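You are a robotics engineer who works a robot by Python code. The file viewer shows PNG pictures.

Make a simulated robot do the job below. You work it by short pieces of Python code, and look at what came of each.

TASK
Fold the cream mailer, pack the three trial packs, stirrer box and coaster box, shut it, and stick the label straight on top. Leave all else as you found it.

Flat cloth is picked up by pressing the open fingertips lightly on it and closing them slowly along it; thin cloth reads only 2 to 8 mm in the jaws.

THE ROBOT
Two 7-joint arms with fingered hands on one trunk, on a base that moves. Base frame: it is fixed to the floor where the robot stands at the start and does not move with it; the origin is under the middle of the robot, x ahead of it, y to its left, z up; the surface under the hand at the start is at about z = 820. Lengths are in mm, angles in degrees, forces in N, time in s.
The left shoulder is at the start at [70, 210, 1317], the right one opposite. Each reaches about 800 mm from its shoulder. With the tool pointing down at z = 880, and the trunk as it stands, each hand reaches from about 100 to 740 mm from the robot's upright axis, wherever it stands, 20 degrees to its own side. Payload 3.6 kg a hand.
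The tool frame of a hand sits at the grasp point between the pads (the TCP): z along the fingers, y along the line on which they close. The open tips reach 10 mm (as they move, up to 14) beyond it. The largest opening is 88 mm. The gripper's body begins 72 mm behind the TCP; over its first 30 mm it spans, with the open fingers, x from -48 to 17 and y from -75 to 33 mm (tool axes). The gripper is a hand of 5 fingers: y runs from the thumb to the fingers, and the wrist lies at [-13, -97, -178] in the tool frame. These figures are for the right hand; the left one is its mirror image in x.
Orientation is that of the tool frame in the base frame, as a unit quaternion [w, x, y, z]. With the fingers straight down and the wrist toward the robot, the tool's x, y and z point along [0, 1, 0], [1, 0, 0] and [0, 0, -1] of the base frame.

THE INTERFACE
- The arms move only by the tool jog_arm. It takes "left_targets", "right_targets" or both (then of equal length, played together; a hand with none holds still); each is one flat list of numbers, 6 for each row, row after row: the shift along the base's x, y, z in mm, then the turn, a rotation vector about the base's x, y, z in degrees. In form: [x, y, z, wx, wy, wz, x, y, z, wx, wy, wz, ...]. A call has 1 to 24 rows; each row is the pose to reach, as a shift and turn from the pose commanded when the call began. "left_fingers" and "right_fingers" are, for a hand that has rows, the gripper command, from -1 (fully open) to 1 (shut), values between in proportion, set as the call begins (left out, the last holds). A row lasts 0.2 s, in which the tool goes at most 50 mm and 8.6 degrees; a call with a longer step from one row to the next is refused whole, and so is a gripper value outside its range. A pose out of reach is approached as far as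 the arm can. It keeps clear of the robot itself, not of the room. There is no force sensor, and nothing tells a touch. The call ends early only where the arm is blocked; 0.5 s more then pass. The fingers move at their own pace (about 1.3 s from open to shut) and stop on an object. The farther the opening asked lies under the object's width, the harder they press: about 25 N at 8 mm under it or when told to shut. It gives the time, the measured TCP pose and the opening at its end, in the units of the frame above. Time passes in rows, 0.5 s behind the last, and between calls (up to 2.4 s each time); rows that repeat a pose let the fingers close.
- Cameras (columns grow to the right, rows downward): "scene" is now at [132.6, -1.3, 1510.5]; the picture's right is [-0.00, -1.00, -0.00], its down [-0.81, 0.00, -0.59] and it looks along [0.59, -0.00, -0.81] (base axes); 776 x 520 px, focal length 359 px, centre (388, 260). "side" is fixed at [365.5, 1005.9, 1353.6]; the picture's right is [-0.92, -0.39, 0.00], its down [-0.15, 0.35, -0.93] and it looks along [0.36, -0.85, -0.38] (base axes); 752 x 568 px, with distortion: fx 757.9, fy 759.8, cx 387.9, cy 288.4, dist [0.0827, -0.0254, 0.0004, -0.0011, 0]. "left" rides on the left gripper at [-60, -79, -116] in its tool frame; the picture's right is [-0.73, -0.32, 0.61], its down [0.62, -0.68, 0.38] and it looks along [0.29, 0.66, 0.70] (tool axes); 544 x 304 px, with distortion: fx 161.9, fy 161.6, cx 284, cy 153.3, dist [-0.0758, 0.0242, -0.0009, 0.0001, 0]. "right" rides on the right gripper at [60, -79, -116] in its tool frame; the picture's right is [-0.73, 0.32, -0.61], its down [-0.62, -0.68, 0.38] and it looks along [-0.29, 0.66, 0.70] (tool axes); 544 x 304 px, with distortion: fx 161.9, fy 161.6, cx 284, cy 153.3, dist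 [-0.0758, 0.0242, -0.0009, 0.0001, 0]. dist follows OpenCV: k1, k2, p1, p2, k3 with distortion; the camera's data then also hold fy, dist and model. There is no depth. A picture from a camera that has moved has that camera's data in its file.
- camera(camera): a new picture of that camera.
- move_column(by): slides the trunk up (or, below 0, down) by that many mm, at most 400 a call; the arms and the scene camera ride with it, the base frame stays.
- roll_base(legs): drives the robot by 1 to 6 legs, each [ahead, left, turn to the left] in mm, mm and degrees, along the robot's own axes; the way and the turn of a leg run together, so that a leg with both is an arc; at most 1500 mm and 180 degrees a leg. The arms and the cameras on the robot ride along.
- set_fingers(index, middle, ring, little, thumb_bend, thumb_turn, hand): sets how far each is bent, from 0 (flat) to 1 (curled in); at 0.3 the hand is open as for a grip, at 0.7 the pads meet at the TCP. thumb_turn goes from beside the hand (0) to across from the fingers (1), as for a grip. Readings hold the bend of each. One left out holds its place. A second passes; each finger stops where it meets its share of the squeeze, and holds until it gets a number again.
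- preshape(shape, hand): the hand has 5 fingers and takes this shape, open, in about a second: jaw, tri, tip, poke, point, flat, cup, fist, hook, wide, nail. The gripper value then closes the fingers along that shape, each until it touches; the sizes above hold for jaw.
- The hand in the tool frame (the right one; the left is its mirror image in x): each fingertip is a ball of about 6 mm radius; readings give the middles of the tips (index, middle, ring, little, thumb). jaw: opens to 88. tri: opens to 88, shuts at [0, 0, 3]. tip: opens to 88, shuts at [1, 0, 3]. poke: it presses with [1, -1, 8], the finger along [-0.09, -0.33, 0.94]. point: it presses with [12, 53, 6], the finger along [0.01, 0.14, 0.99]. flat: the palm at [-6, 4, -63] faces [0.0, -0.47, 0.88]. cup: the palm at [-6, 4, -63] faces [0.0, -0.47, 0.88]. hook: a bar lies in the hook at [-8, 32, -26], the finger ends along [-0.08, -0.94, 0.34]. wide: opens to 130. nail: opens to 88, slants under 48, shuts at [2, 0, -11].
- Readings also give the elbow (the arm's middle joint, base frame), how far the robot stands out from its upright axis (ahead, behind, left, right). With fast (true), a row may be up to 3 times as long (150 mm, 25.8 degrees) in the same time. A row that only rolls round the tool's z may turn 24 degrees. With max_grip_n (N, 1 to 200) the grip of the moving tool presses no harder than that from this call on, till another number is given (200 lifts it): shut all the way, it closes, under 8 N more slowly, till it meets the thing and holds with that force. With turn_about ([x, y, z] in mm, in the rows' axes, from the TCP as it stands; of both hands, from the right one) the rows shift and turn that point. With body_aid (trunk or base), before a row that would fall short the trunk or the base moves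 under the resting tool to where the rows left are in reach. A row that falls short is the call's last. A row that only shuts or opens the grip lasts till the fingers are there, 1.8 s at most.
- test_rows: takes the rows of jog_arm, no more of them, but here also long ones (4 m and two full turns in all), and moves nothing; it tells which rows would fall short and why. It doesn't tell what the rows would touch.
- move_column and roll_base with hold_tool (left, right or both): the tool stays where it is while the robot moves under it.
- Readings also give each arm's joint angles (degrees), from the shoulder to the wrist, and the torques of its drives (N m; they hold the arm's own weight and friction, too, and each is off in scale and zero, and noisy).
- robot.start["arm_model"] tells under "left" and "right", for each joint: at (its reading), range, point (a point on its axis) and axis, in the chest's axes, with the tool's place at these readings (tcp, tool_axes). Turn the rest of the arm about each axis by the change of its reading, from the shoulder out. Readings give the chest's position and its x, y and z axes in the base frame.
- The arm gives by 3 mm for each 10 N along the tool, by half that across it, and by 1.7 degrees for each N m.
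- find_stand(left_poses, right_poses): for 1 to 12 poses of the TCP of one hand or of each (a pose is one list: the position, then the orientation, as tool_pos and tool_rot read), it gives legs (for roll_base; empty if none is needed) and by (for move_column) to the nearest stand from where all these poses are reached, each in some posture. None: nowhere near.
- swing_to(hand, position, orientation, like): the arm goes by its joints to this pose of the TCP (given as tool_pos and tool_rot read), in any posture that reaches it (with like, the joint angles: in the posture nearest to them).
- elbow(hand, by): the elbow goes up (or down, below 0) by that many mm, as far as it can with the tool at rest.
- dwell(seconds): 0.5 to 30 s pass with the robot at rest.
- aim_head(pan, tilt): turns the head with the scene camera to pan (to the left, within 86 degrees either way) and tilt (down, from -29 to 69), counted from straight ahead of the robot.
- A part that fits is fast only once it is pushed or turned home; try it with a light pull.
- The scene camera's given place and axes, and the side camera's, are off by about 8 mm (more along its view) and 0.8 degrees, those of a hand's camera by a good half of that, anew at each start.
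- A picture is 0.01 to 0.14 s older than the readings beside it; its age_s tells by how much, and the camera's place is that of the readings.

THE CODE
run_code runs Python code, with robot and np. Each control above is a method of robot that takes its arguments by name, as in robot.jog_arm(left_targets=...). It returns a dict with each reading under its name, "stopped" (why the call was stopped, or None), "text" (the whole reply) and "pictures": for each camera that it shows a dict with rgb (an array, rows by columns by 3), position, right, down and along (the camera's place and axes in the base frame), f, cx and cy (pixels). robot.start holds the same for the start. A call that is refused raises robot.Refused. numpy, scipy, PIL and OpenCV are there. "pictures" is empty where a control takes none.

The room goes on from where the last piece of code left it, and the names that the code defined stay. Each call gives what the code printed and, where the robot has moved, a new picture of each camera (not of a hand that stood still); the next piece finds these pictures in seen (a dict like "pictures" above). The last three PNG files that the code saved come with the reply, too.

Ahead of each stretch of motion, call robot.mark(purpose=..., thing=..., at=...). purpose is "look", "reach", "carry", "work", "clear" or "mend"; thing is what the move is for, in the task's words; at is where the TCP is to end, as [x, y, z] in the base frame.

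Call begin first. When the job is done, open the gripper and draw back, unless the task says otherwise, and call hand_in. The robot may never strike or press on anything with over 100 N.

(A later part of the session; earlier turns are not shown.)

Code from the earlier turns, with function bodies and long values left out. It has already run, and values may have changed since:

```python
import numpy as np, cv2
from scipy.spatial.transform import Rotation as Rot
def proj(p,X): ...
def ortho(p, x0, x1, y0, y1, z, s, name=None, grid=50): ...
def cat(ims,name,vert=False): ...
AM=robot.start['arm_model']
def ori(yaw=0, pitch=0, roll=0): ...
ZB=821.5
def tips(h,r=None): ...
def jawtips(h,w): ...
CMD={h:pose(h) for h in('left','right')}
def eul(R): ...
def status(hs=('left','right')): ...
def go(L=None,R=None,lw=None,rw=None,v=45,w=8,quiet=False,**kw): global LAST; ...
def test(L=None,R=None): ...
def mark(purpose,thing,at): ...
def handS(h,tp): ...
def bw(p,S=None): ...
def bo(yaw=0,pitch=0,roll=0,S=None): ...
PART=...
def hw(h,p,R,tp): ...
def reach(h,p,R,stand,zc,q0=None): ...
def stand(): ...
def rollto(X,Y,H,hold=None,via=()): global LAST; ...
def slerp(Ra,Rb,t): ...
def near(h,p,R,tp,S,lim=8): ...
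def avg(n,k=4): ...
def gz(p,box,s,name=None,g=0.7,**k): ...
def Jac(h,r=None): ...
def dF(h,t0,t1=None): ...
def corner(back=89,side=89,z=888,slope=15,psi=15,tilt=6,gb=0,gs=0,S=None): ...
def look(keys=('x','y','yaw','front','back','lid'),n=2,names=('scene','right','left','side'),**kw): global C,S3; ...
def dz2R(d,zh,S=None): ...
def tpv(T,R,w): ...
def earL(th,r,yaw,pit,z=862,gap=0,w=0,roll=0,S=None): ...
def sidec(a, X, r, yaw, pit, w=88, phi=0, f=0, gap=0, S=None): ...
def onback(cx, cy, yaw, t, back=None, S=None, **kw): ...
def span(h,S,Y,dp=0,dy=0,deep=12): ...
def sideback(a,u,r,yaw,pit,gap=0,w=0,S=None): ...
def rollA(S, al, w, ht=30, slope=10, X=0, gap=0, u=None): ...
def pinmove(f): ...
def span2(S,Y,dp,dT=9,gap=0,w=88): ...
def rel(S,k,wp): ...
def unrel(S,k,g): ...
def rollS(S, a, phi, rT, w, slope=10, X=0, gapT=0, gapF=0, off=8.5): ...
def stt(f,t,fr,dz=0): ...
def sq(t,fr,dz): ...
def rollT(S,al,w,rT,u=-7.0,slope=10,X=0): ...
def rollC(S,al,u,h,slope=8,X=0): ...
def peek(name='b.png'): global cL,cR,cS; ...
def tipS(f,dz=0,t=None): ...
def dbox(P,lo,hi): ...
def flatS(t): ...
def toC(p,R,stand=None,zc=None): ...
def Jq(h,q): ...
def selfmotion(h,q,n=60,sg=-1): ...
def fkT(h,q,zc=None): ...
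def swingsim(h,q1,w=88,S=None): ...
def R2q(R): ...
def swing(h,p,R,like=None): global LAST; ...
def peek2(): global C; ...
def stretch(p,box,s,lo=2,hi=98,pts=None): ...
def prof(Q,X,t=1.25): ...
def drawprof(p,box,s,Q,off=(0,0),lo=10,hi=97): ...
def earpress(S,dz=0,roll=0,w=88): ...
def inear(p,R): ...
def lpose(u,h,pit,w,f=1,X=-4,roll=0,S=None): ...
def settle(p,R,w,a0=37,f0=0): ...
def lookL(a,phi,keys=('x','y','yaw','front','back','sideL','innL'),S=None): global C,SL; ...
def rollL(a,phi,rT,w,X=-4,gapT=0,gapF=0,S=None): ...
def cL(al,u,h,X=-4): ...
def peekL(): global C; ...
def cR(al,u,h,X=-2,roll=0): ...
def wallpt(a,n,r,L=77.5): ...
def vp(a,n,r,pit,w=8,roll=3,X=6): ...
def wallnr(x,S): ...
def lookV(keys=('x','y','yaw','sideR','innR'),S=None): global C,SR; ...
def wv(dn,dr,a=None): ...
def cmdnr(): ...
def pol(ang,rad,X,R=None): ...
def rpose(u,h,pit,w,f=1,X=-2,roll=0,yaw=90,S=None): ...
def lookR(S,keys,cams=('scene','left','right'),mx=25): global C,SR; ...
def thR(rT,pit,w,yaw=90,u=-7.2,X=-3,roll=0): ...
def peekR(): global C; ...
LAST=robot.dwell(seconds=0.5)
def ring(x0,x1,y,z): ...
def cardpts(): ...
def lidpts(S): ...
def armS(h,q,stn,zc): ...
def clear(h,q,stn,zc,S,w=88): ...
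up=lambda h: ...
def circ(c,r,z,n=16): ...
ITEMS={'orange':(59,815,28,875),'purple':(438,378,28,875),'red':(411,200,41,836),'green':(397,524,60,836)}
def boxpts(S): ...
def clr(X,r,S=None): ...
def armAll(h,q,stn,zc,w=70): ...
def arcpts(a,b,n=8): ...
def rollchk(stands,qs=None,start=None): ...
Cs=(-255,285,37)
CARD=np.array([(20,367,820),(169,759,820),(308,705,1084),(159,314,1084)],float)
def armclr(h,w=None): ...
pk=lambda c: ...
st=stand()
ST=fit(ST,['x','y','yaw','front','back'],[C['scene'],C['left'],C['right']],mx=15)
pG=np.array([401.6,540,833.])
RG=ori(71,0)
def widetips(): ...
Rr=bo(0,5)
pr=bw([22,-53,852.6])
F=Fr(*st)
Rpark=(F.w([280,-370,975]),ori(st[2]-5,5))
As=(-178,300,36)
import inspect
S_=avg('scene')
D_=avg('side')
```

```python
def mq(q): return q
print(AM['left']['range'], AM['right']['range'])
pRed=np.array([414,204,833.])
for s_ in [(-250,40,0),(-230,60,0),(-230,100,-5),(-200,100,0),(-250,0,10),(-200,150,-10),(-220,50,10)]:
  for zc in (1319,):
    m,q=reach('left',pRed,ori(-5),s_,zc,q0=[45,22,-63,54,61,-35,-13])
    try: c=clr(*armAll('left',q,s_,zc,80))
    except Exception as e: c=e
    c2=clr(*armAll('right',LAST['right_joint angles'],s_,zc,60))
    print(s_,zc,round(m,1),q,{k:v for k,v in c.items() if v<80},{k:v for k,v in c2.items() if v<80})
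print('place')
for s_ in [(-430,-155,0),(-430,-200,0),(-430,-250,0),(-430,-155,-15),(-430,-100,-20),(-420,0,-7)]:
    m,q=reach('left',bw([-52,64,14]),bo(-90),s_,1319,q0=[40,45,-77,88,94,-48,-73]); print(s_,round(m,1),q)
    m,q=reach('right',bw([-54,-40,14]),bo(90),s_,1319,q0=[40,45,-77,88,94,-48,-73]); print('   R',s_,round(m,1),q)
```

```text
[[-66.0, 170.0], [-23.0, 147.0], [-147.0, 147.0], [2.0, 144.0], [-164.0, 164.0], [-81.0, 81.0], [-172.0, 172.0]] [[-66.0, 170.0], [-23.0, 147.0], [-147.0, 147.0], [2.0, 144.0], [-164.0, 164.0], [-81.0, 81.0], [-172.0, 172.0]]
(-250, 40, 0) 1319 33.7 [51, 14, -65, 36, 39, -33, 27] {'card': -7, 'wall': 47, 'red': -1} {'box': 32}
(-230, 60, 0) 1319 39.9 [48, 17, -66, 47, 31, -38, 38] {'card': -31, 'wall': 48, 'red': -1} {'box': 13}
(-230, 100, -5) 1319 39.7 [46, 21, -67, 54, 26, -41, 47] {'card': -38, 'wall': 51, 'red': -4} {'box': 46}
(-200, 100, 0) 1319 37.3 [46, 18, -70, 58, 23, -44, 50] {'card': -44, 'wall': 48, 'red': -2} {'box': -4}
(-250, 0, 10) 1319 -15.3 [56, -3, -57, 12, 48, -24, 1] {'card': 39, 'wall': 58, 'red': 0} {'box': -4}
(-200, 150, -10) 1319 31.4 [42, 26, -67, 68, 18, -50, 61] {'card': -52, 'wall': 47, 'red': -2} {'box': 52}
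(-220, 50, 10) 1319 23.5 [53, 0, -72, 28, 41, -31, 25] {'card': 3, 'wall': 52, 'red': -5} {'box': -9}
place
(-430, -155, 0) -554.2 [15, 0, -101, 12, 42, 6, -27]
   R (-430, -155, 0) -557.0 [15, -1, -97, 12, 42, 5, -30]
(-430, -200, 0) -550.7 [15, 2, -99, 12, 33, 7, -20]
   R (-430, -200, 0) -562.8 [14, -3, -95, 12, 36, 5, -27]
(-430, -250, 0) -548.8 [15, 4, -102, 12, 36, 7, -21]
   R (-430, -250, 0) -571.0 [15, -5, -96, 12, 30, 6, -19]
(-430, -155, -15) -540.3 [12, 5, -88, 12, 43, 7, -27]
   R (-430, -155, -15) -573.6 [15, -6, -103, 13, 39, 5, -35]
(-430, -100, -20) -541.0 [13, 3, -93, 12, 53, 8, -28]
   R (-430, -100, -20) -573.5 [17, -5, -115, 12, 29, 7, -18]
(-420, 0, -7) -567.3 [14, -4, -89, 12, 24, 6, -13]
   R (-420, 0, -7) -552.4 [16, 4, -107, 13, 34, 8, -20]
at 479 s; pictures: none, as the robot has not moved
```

```python
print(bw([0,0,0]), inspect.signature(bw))
rollchk([(-450,283,35),As])
mark('reach','stirrer box',pG)
rollto(*As, via=[(-450,283,35)])
st=stand(); status()
LAST=robot.aim_head(pan=-15,tilt=52)
S_=avg('scene')
gz(S_,(0,0,776,520),1.5,'a.png',g=0.9)
```

```text
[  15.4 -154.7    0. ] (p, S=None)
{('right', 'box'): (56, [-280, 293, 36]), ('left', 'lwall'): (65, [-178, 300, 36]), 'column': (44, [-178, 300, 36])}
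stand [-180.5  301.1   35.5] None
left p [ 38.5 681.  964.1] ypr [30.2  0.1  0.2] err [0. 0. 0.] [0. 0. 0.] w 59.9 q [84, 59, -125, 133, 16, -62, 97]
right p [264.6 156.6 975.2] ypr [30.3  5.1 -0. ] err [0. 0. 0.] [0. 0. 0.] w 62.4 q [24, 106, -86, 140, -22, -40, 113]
at 484 s; pictures: scene, right, left, side, a.png
```

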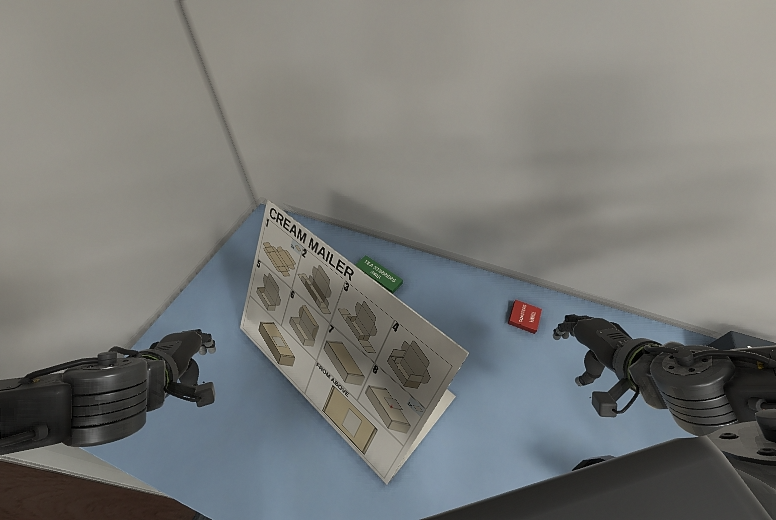

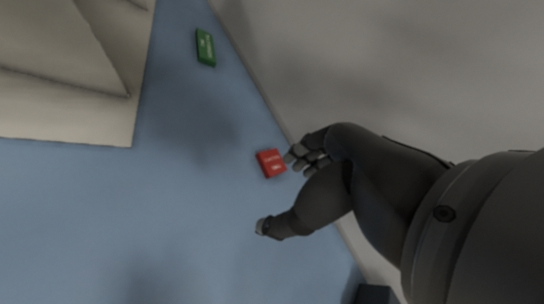

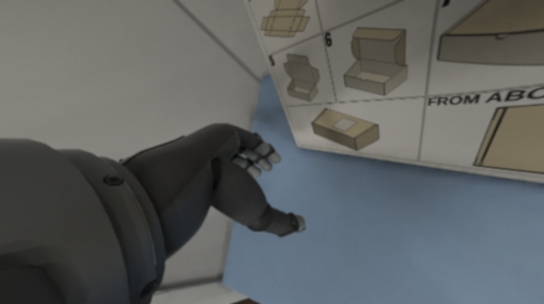

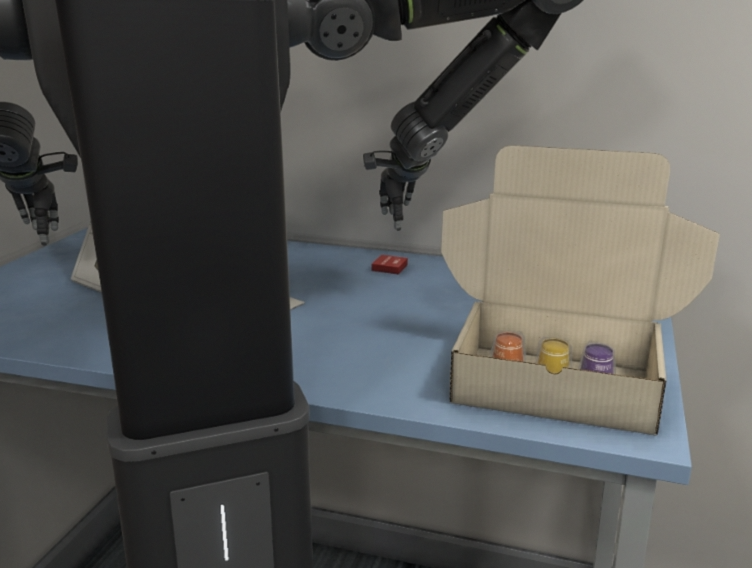

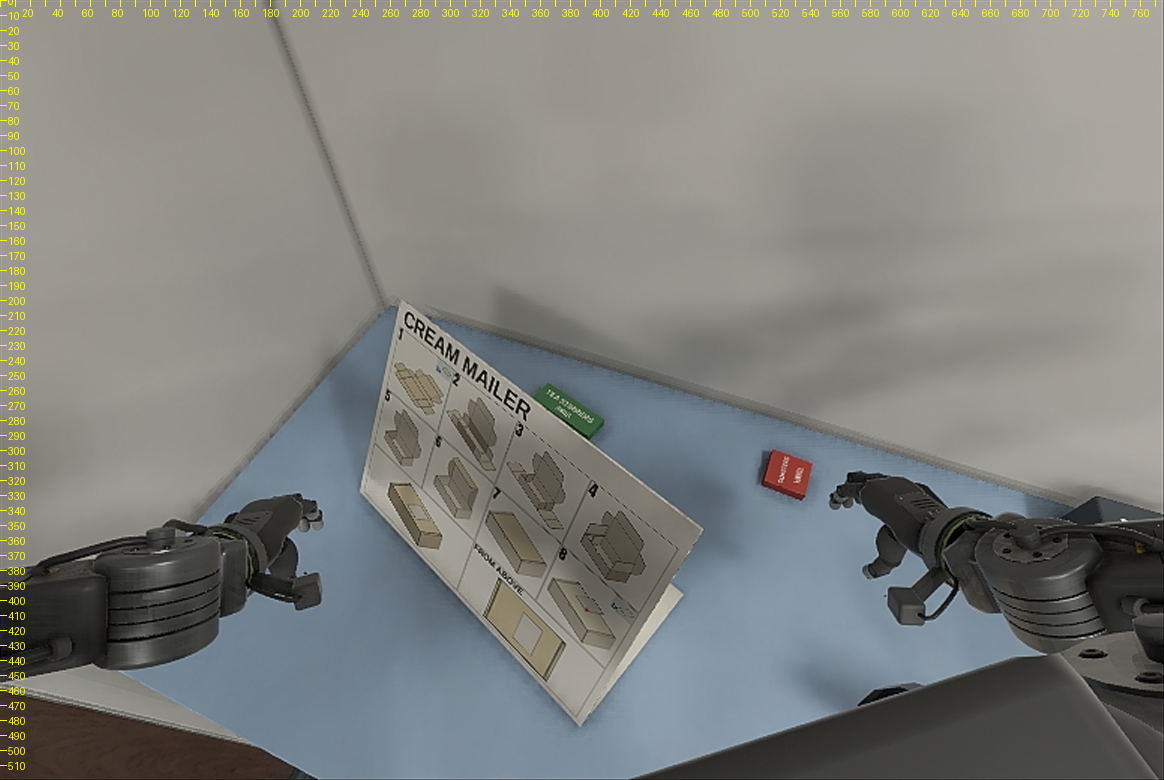

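```python
R_=avg('right'); D_=avg('side')
a=ortho(S_,330,480,460,620,838,4,grid=20); b=ortho(R_,330,480,460,620,838,4,grid=20)
c=ortho(S_,350,480,130,280,838,4,grid=20); d=ortho(R_,350,480,130,280,838,4,grid=20); e=ortho(D_,350,480,130,280,838,4,grid=20)
cat([a,b],'a.png'); cat([c,d,e],'b.png')
print(proj(S_,np.array(CARD)))
gz(S_,(230,180,480,500),3,'c.png',g=0.9,pts=np.array(CARD))
```

```text
[[389.09 483.84]
 [241.26 328.89]
 [267.88 199.96]
 [470.29 352.96]]
at 484 s; pictures: a.png, b.png, c.png
```

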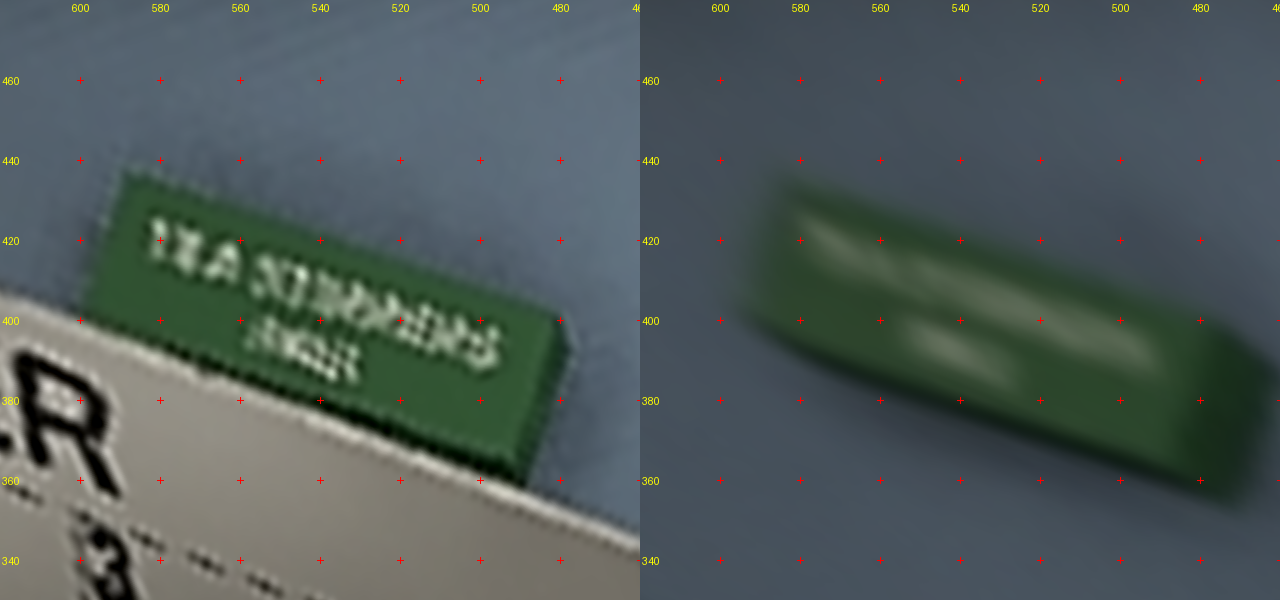

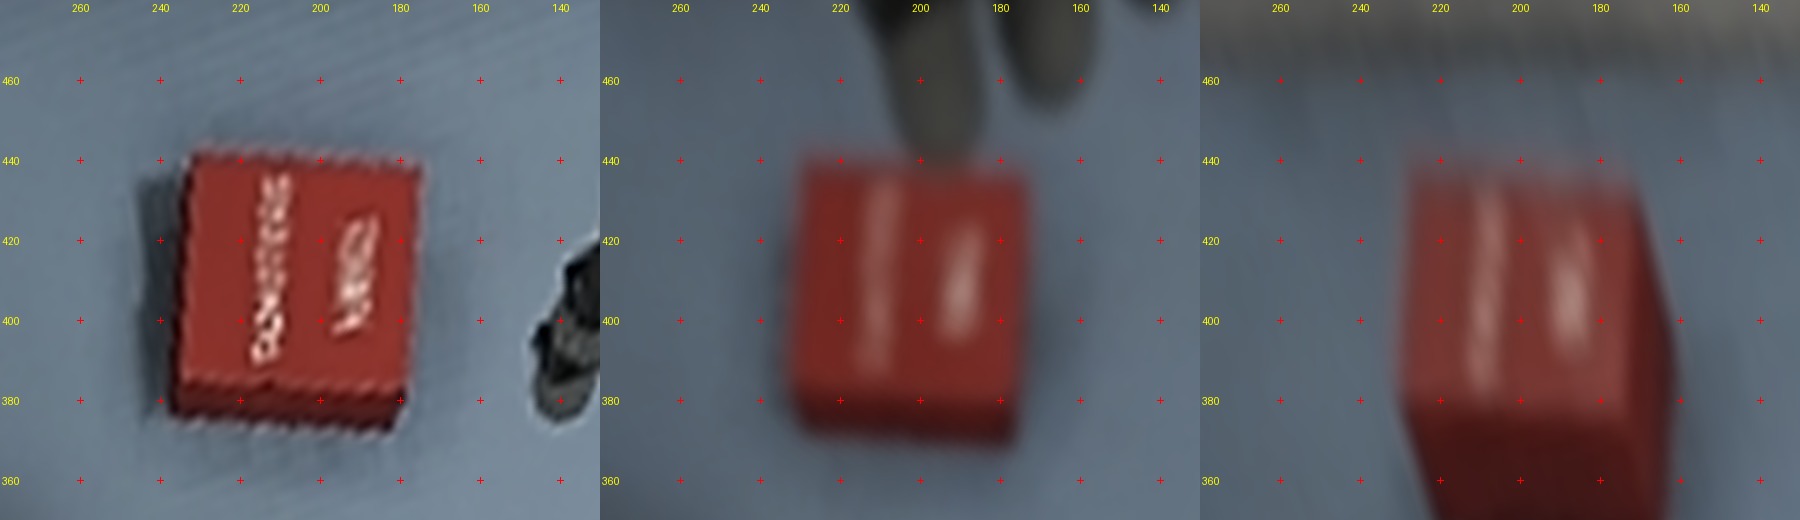

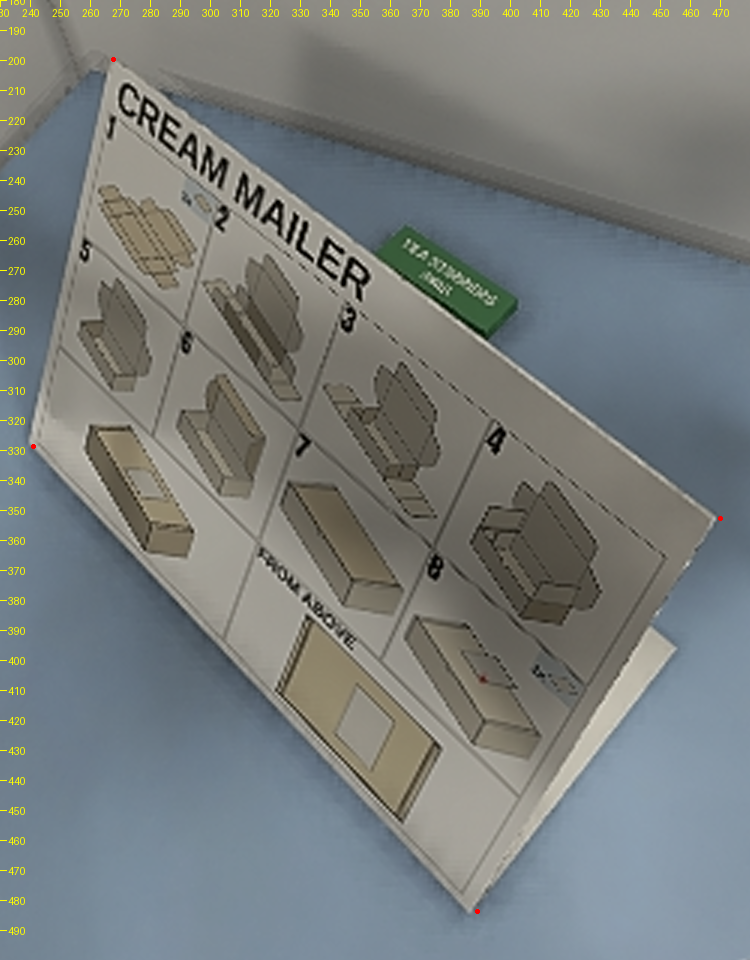

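```python
zc=LAST['chest position'][2]
RG=ori(71); cG=np.array([401.5,540,828.]); 
tG=cG+9*RG[:,0]; print(tG)
path=[(np.array([350,290,940.]),ori(50,3)),(np.array([385,440,900.]),ori(68)),(np.r_[tG[:2],865],RG),(np.r_[tG[:2],824],RG)]
test(R=path)
def pathchk(h,path,w=88,n=4,stn=None,lim=70):
    q=LAST[h+'_joint angles']; p0,R0_=CMD[h]; stn=stn or stand(); zc=LAST['chest position'][2]
    for p1,R1,*_ in path:
        for f in np.linspace(0,1,n+1)[1:]:
            p=p0+(np.array(p1)-p0)*f; Rr=Rot.from_rotvec(Rot.from_matrix(R1@R0_.T).as_rotvec()*f).as_matrix()@R0_
            m,q=reach(h,p,Rr,stn,zc,q0=q); c=clr(*armAll(h,q,stn,zc,w))
            print(p.round(),eul(Rr).round(),round(m),q,{k:v for k,v in c.items() if v<lim})
        p0,R0_=np.array(p1),R1
pathchk('right',path,130)
```

```text
[392.99 542.93 828.  ]
every row is in reach
right fingertips at the last pose, as now bent (base frame): [[1285.0, -256.0, 820.0], [1282.0, -270.0, 821.0], [1279.0, -284.0, 823.0], [1276.0, -295.0, 834.0], [1213.0, -246.0, 820.0]]
[286. 190. 966.] [35.  5. -0.] 8 [18, 101, -73, 136, -12, -37, 103] {}
[307. 223. 958.] [40.  4. -0.] 13 [11, 94, -60, 131, 0, -34, 89] {}
[329. 257. 949.] [45.  4. -0.] 19 [10, 86, -52, 125, 16, -33, 68] {}
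[350. 290. 940.] [50.  3.  0.] 26 [16, 78, -51, 118, 30, -33, 47] {}
[359. 328. 930.] [54.  2. -0.] 32 [24, 70, -55, 112, 38, -36, 36] {'box': 62}
[368. 365. 920.] [59.  2. -0.] 39 [32, 63, -60, 105, 44, -38, 26] {}
[376. 402. 910.] [64.  1. -0.] 43 [38, 56, -64, 97, 50, -38, 17] {'green': 68}
[385. 440. 900.] [68. -0.  0.] 42 [42, 49, -66, 88, 56, -39, 7] {'wall': 64, 'green': 50}
[387. 466. 891.] [69. -0.  0.] 42 [44, 44, -67, 83, 56, -39, 5] {'wall': 63, 'green': 45}
[389. 491. 882.] [70. -0.  0.] 42 [45, 38, -67, 77, 57, -39, 2] {'wall': 69, 'green': 36}
[391. 517. 874.] [70. -0.  0.] 42 [46, 33, -66, 70, 58, -39, -1] {'wall': 61, 'green': 28}
[393. 543. 865.] [71. -0.  0.] 43 [47, 27, -66, 62, 59, -38, -6] {'wall': 63, 'green': 16}
[393. 543. 855.] [71. -0.  0.] 44 [46, 26, -65, 60, 60, -37, -8] {'wall': 64, 'green': 7}
[393. 543. 844.] [71. -0.  0.] 45 [45, 24, -64, 57, 60, -36, -11] {'card': 62, 'wall': 68, 'green': 1}
[393. 543. 834.] [71. -0.  0.] 46 [45, 23, -63, 54, 61, -35, -13] {'card': 59, 'wall': 59, 'green': 0}
[393. 543. 824.] [71. -0.  0.] 44 [44, 21, -62, 51, 62, -34, -16] {'card': 49, 'wall': 66, 'green': -6}
at 484 s; pictures: scene, side
```

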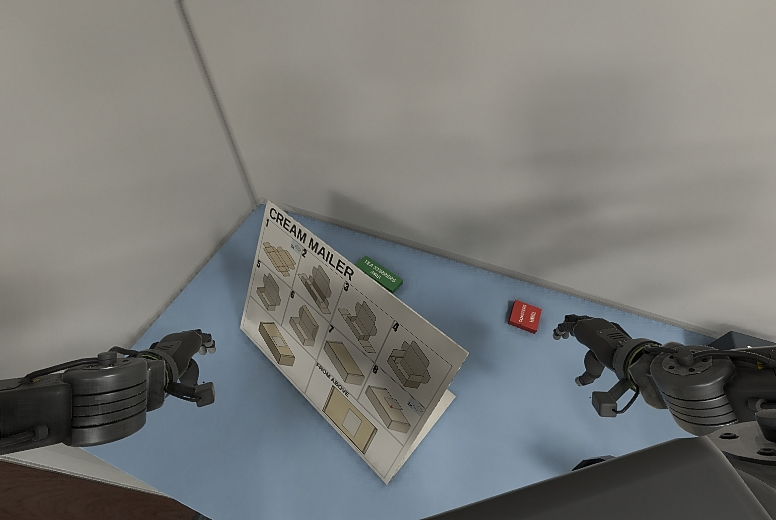

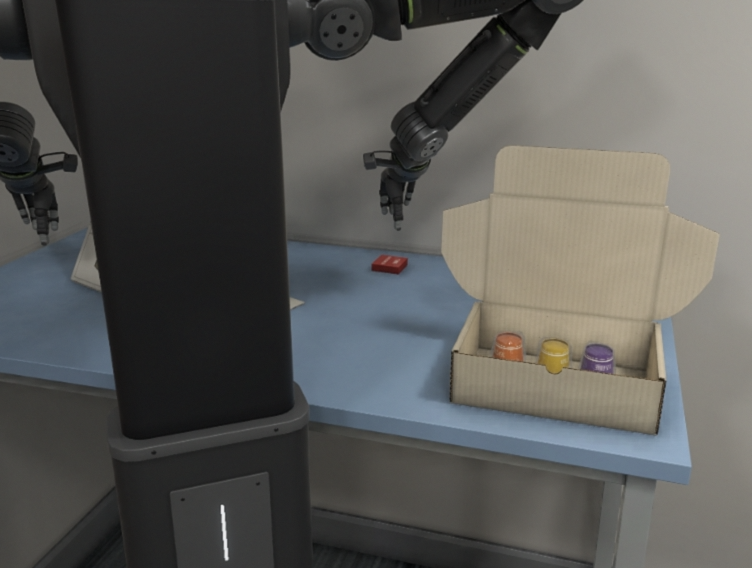

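```python
mark('reach','stirrer box',np.r_[tG[:2],824])
LAST=robot.preshape(shape='wide',hand='right'); print(LAST['right_fingertips'],LAST['right_width'])
go(R=path[:2]+[(np.r_[tG[:2],852],RG)],v=40,w=7)
print(armclr('right'), tips('right').round(1))
```

```text
[[4.7, 69.8, -11.6], [-9.2, 70.5, -9.9], [-24.2, 68.6, -13.0], [-38.0, 62.3, -27.5], [-0.6, -70.2, -12.3]] 129.3
right p [390.8 544.9 852.7] ypr [70.9 -0.1  0.1] err [-2.2  1.9  0.7] [-0.1  0.1 -0.1] w 129.5 q [53, 27, -79, 60, 65, -31, -1]
{'card': 81, 'wall': 63, 'green': 23} [[409.2 612.9 865.8]
 [423.4 608.6 863.3]
 [437.  603.8 866.7]
 [449.  593.4 884.4]
 [367.7 478.7 864.6]]
at 488 s; pictures: scene, right, side
```

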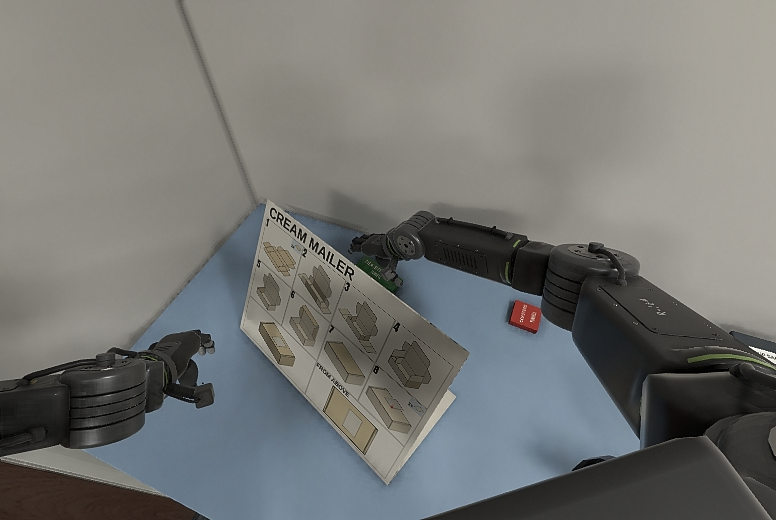

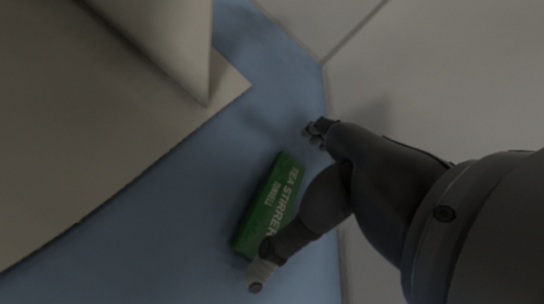

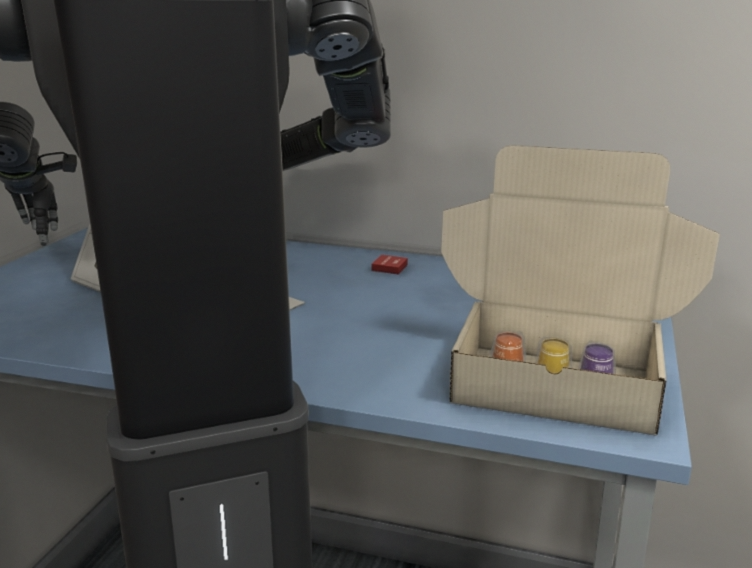

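```python
R2=avg('right')
def boxpts(c,hd,L,W,z0,z1):
    u=np.array([np.cos(np.radians(hd)),np.sin(np.radians(hd))]); v=np.array([-u[1],u[0]])
    return np.array([np.r_[np.array(c[:2])+a*L/2*u+b*W/2*v,z] for z in(z0,z1) for a in(-1,1) for b in(-1,1)])
a=gz(R2,(200,100,360,300),5,g=0.5,pts=np.vstack([boxpts(cG,71,113.5,38,820,836),tips('right')]))
q=dict(R2); q['rgb']=((q['rgb']/255.)**0.5*255).astype(np.uint8)
b=ortho(q,330,480,460,620,836,5,grid=20)
cat([a,b],'a.png')
```

```text
at 488 s; pictures: a.png
```

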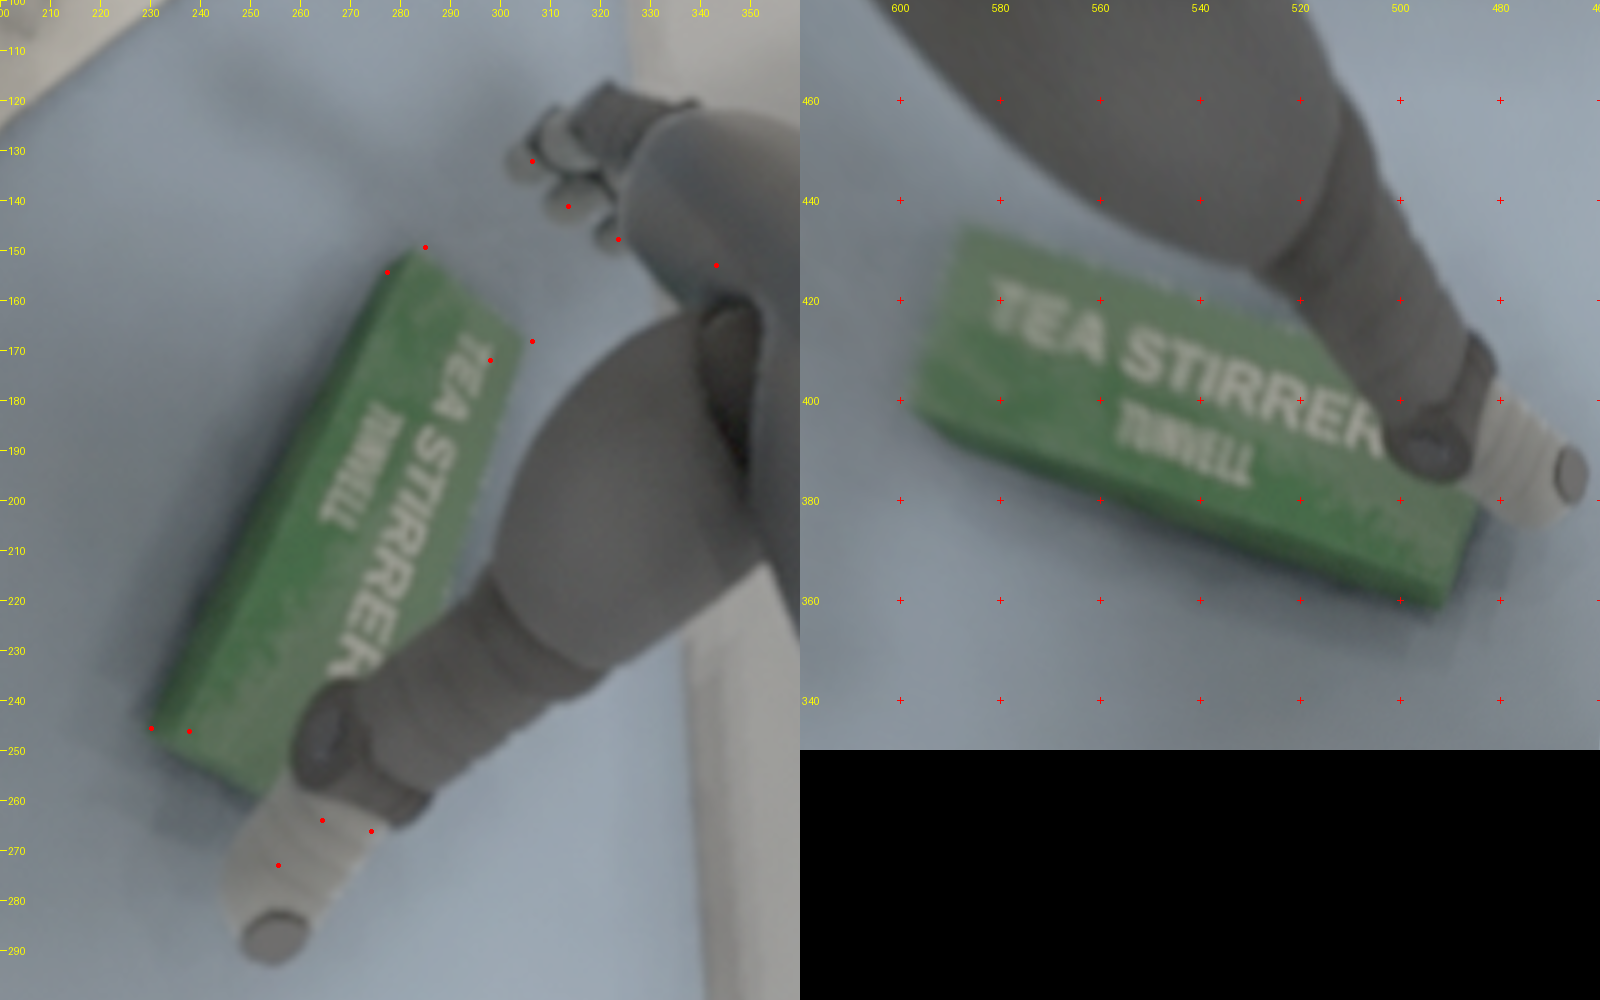

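```python
cG=np.array([399,539,828.]); tG=cG+9.5*RG[:,0]+[2,-1.7,0]
mark('reach','stirrer box',np.r_[tG[:2],821.5])
go(R=[(np.r_[tG[:2],840],RG),(np.r_[tG[:2],821.5],RG)],v=14); print(tips('right').round(1))
go(R=[CMD['right']]*3,rw=104*88/130,max_grip_n=12); print(tips('right').round(1), LAST['right_fingertips'])
```

```text
right p [392.7 539.8 821. ] ypr [70.9 -0.1  0.1] err [ 0.7 -0.6 -0.5] [-0.1  0.1 -0.1] w 129.5 q [50, 24, -78, 52, 70, -28, -9]
[[411.1 607.9 834.1]
 [425.4 603.5 831.6]
 [438.9 598.7 835. ]
 [450.9 588.4 852.7]
 [369.3 472.9 833.8]]
right p [392.8 542.1 823. ] ypr [70.9 -0.2 -0. ] err [0.8 1.7 1.5] [-0.2  0.  -0.1] w 120.9 q [51, 24, -78, 52, 69, -28, -9]
[[409.5 604.3 831.2]
 [424.  599.1 830.1]
 [435.6 596.7 831.8]
 [446.3 584.2 846.2]
 [371.2 480.1 831.6]] [[4.6, 64.2, -8.4], [-10.8, 64.0, -7.3], [-22.5, 65.6, -9.0], [-36.7, 57.2, -23.3], [0.1, -65.7, -8.4]]
at 491 s; pictures: scene, right, side
```

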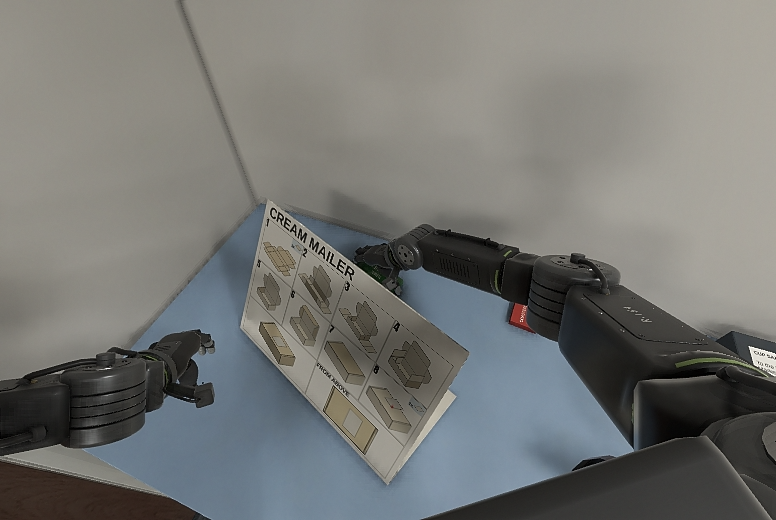

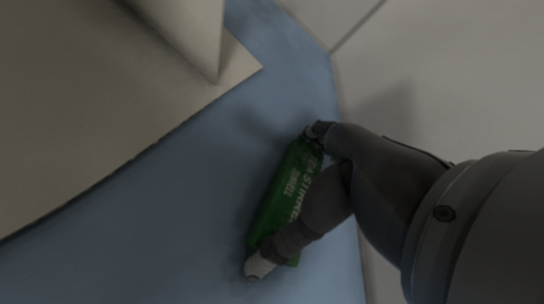

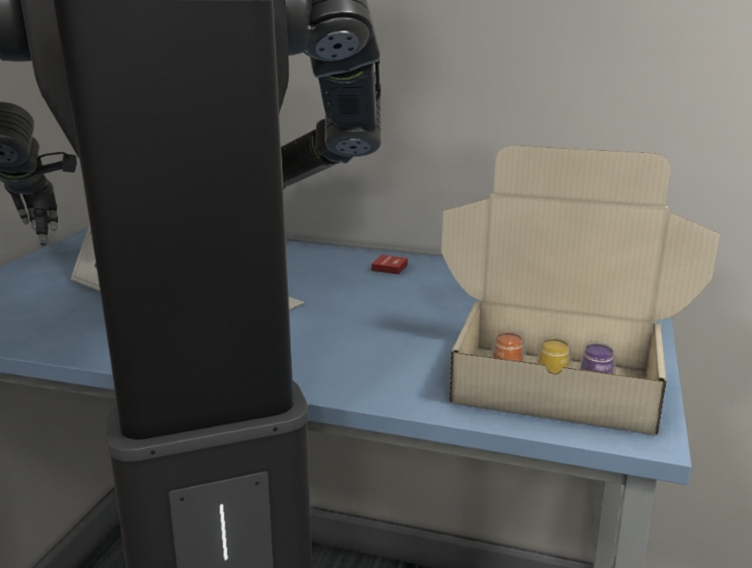

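```python
R3=avg('right')
mark('carry','stirrer box',np.r_[tG[:2],850])
go(R=[(np.r_[tG[:2],850],RG)],v=9); print(LAST['right_fingertips'])
R4=avg('right')
cat([gz(R3,(220,100,360,300),4.5,g=0.5),gz(R4,(220,100,360,300),4.5,g=0.5)],'a.png')
```

```text
right p [392.5 543.1 847.8] ypr [71. -0.  0.] err [ 0.4  2.7 -2.2] [0. 0. 0.] w 108.8 q [53, 27, -80, 60, 66, -30, -2]
[[5.2, 59.4, -2.8], [-8.2, 60.2, -3.1], [-23.1, 59.1, -4.8], [-35.1, 53.4, -20.5], [0.6, -58.4, -2.6]]
at 492 s; pictures: scene, right, side, a.png
```

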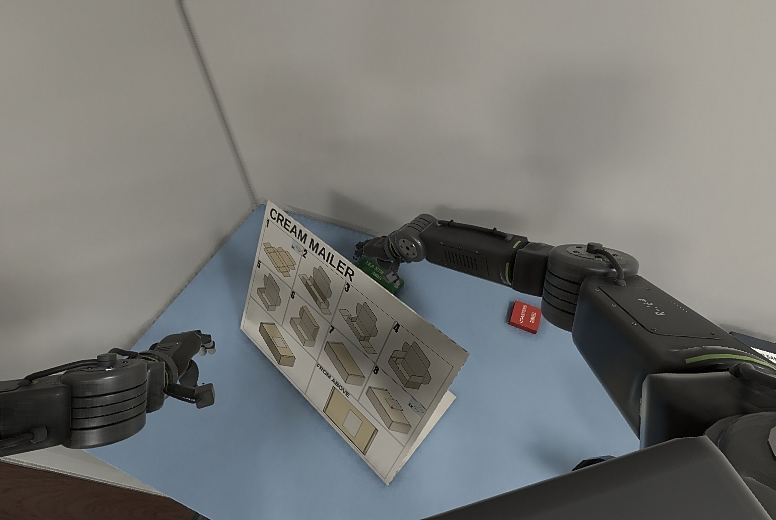

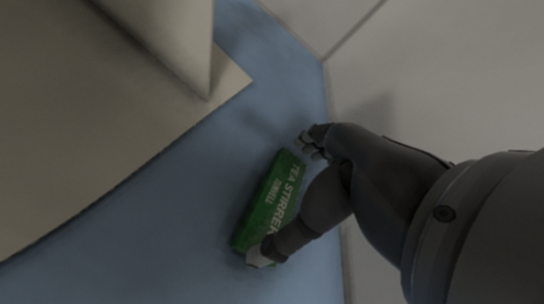

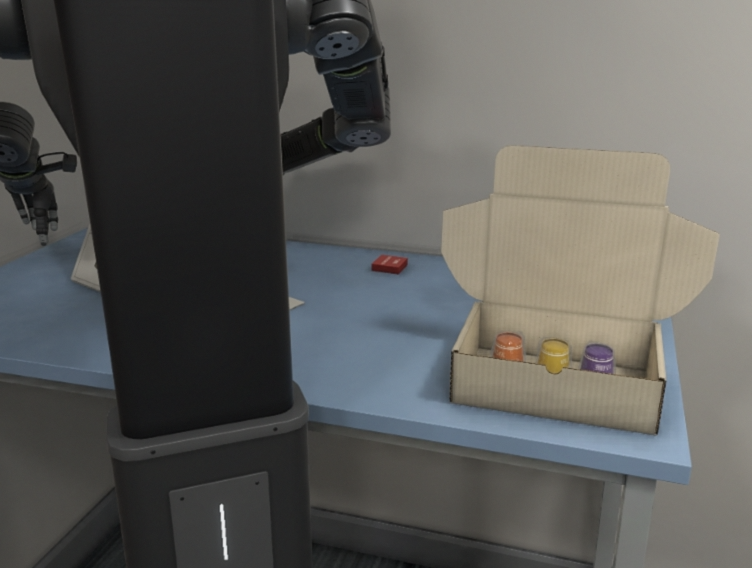

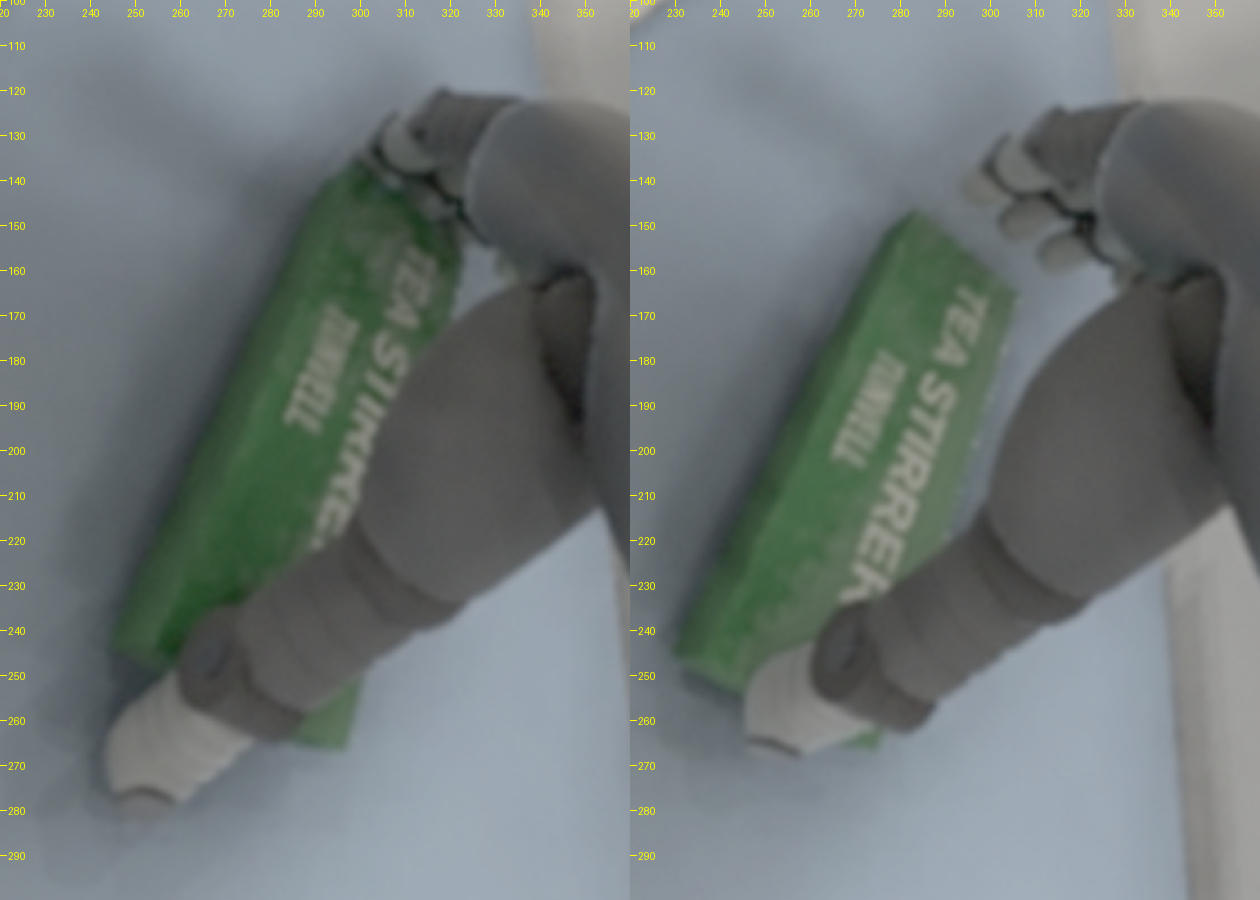

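```python
Sp=handS('right',jawtips('right',38))
for i in list(range(0,18))+list(range(72,84)): print(PART[i],Sp[i].round(0))
PK=[np.array(bw([21,y,0]))[:2] for y in(66,5.5,-55)]
def packd(h,p,R,tp):
    X,rad=hw(h,p,R,tp); o=[]
    for c in PK:
        rr=np.interp(X[:,2],[824,879],[27.5,22]); d=np.hypot(np.maximum(np.linalg.norm(X[:,:2]-c,axis=1)-rr,0),np.maximum(X[:,2]-879,0))-rad; i=d.argmin(); o.append(f"{PART[i]} {d[i]:.0f}")
    return o
def B3(x,y,z): return np.array(bw([x,y,0]))+[0,0,ZB+z]
for (x,y,z,yaw,pit,rol) in [(-30,-75,13,0,0,0),(-30,-75,13,0,-10,0),(-32,-80,13,0,-10,-15),(-35,-80,18,0,-10,-15),(-35,-80,25,0,-10,-15),(-35,-20,30,0,-10,0),(-35,-20,40,0,0,0),(-32,-70,13,10,-10,-15),(-32,-70,13,-10,-10,-15)]:
    p=B3(x,y,z); Rr=bo(yaw,pit,rol)
    print((x,y,z,yaw,pit,rol),near('right',p,Rr,jawtips('right',46),ST,8),packd('right',p,Rr,jawtips('right',46)))
```

```text
index [ 11.  20. -70.   9.]
index [ 10.  25. -62.   9.]
index [ 10.  30. -54.   8.]
index [  9.  36. -46.   8.]
index [  8.  41. -39.   8.]
index [  8.  41. -39.   8.]
index [  8.  39. -31.   8.]
index [  7.  37. -23.   7.]
index [  6.  35. -15.   7.]
index [  6.  35. -15.   7.]
index [ 6. 32. -9.  7.]
index [ 5. 28. -3.  6.]
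index [ 5. 25.  3.  6.]
palm [ 11.  16. -73.  12.]
palm [  9.   3. -80.  13.]
palm [  7. -10. -86.  14.]
palm [  6. -22. -93.  15.]
palm [   4.  -35. -100.   16.]
thumb [  4. -23. -78.  13.]
thumb [  4. -26. -68.  12.]
thumb [  3. -28. -58.  11.]
thumb [  2. -31. -48.  10.]
thumb [  2. -34. -38.   9.]
thumb [  2. -34. -38.   9.]
thumb [  2. -32. -31.   9.]
thumb [  1. -31. -25.   8.]
thumb [  1. -29. -18.   8.]
thumb [  1. -28. -11.   8.]
thumb [  0. -26.  -5.   7.]
thumb [  0. -25.   2.   7.]
(-30, -75, 13, 0, 0, 0) ['base:middle+2', 'beR:little+8', 'stripR:little-2', 'innR:little-2', 'table:middle 6'] ['index 102', 'index 42', 'index -8']
(-30, -75, 13, 0, -10, 0) ['base:middle+-2', 'beR:little+7', 'sideR:palm+8', 'stripR:little+2', 'innR:little-2', 'table:middle 1'] ['palm 101', 'index 41', 'index -8']
(-32, -80, 13, 0, -10, -15) ['base:index+-3', 'innR:little-5', 'table:index -0'] ['palm 88', 'palm 33', 'index -8']
(-35, -80, 18, 0, -10, -15) ['base:index+2', 'innR:little-5', 'table:index 5'] ['palm 90', 'index 35', 'index -8']
(-35, -80, 25, 0, -10, -15) ['innR:little-5'] ['palm 92', 'index 37', 'index -8']
(-35, -20, 30, 0, -10, 0) [] ['index 48', 'index -8', 'ring -8']
(-35, -20, 40, 0, 0, 0) ['front:thumb+4'] ['index 52', 'index -3', 'ring -6']
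(-32, -70, 13, 10, -10, -15) ['base:index+-3', 'table:index -0'] ['palm 75', 'index 20', 'index -8']
(-32, -70, 13, -10, -10, -15) ['base:index+-3', 'table:index -0'] ['palm 83', 'palm 27', 'index -8']
at 492 s; pictures: none, as the robot has not moved
```

```python
q0=LAST['right_joint angles']; zc=LAST['chest position'][2]; st=stand()
for c,yaw,pit,rol in [((399,539),-19,0,0),((399,539),-19,0,20),((399,539),-19,-8,25),((399,539),-5,-8,25),((399,539),-19,0,35),((400,430),-19,0,0),((400,430),10,0,0),((400,430),20,0,0),((390,380),20,0,0),((390,380),0,0,0),((380,340),20,0,0),((400,450),30,0,0),((400,500),40,0,0)]:
    Rr=ori(yaw,pit,rol); p=np.r_[c,831.]
    m,q=reach('right',p,Rr,st,zc,q0=[45,30,-70,60,50,-50,60]); cc=clr(*armAll('right',q,st,zc,60))
    print(c,yaw,pit,rol,round(m),q,{k:v for k,v in cc.items() if v<70 and k!='green'})
```

```text
Traceback (most recent call last):
  File "code277", line 4, in <module>
    m,q=reach('right',p,Rr,st,zc,q0=[45,30,-70,60,50,-50,60]); cc=clr(*armAll('right',q,st,zc,60))
                                                                  ~~~^^^^^^^^^^^^^^^^^^^^^^^^^^^^^
TypeError: boxpts() missing 5 required positional arguments: 'hd', 'L', 'W', 'z0', and 'z1'
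at 492 s; pictures: none, as the robot has not moved
```

```python
import linecache
def boxpts(S):
    P=list(lidpts(S))
    for x in np.linspace(-87,87,10):
        for y in(-132.5,132.5): P.append(bw([x,y,900],S))
    for y in np.linspace(-132,132,14): P.append(bw([-87,y,900],S))
    return np.array(P)
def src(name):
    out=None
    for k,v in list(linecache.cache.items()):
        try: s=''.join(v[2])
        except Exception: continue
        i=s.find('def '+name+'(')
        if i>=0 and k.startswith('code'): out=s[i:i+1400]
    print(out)
for c,yaw,pit,rol in [((399,539),-19,0,0),((399,539),-19,0,20),((399,539),-19,-8,25),((399,539),-5,-8,25),((399,539),-19,0,35),((400,430),-19,0,0),((400,430),10,0,0),((400,430),20,0,0),((390,380),20,0,0),((390,380),0,0,0),((380,340),20,0,0),((400,450),30,0,0),((400,500),40,0,0)]:
    Rr=ori(yaw,pit,rol); p=np.r_[c,831.]
    m,q=reach('right',p,Rr,st,zc,q0=[45,30,-70,60,50,-50,60]); cc=clr(*armAll('right',q,st,zc,60))
    print(c,yaw,pit,rol,round(m),q,{k:v for k,v in cc.items() if v<70 and k!='green'})
```

```text
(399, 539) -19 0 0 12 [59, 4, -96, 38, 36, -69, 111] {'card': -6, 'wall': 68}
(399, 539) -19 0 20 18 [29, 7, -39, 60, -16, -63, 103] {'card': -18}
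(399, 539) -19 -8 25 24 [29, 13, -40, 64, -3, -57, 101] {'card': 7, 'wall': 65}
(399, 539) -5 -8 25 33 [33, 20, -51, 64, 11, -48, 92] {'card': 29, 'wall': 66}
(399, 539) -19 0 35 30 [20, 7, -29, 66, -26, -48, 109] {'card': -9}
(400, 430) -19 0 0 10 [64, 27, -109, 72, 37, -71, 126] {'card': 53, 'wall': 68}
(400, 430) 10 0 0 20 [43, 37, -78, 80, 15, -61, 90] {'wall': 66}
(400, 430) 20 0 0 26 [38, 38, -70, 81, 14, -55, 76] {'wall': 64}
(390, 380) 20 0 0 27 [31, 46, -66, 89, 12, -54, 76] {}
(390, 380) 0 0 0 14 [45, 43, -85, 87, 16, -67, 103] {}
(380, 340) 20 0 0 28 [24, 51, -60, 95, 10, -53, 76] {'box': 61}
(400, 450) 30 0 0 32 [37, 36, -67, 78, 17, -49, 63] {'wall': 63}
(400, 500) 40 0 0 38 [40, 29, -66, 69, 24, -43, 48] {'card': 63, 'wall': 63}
at 492 s; pictures: none, as the robot has not moved
```

```python
q=dict(R4); q['rgb']=((q['rgb']/255.)**0.5*255).astype(np.uint8)
ortho(q,330,480,460,620,836,4,'a.png',grid=20)
drag=[(np.r_[tG[:2],822.5],RG),(np.array([378,480,822.5]),ori(85)),(np.array([360,405,822.5]),ori(108))]
pathchk('right',drag,130,n=2)
test(R=drag)
```

```text
[392. 540. 836.] [71. -0.  0.] 46 [44, 23, -63, 55, 60, -35, -12] {'card': 57, 'wall': 68, 'green': -4}
[392. 540. 822.] [71. -0.  0.] 44 [44, 21, -61, 51, 62, -34, -16] {'card': 50, 'wall': 61, 'green': -3}
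[385. 510. 822.] [78. -0.  0.] 45 [41, 27, -60, 57, 69, -36, -28] {'green': -6}
[378. 480. 822.] [85. -0.  0.] 43 [38, 31, -58, 62, 76, -38, -40] {'green': -6}
[369. 442. 822.] [96. -0.  0.] 38 [37, 36, -58, 64, 88, -43, -58] {'green': -6}
[360. 405. 822.] [108.  -0.   0.] 32 [37, 41, -61, 65, 98, -49, -74] {'green': 1}
every row is in reach
right fingertips at the last pose, as now bent (base frame): [[1160.0, -208.0, 825.0], [1167.0, -220.0, 825.0], [1172.0, -233.0, 827.0], [1171.0, -247.0, 842.0], [1056.0, -261.0, 825.0]]
at 492 s; pictures: scene, side, a.png
```

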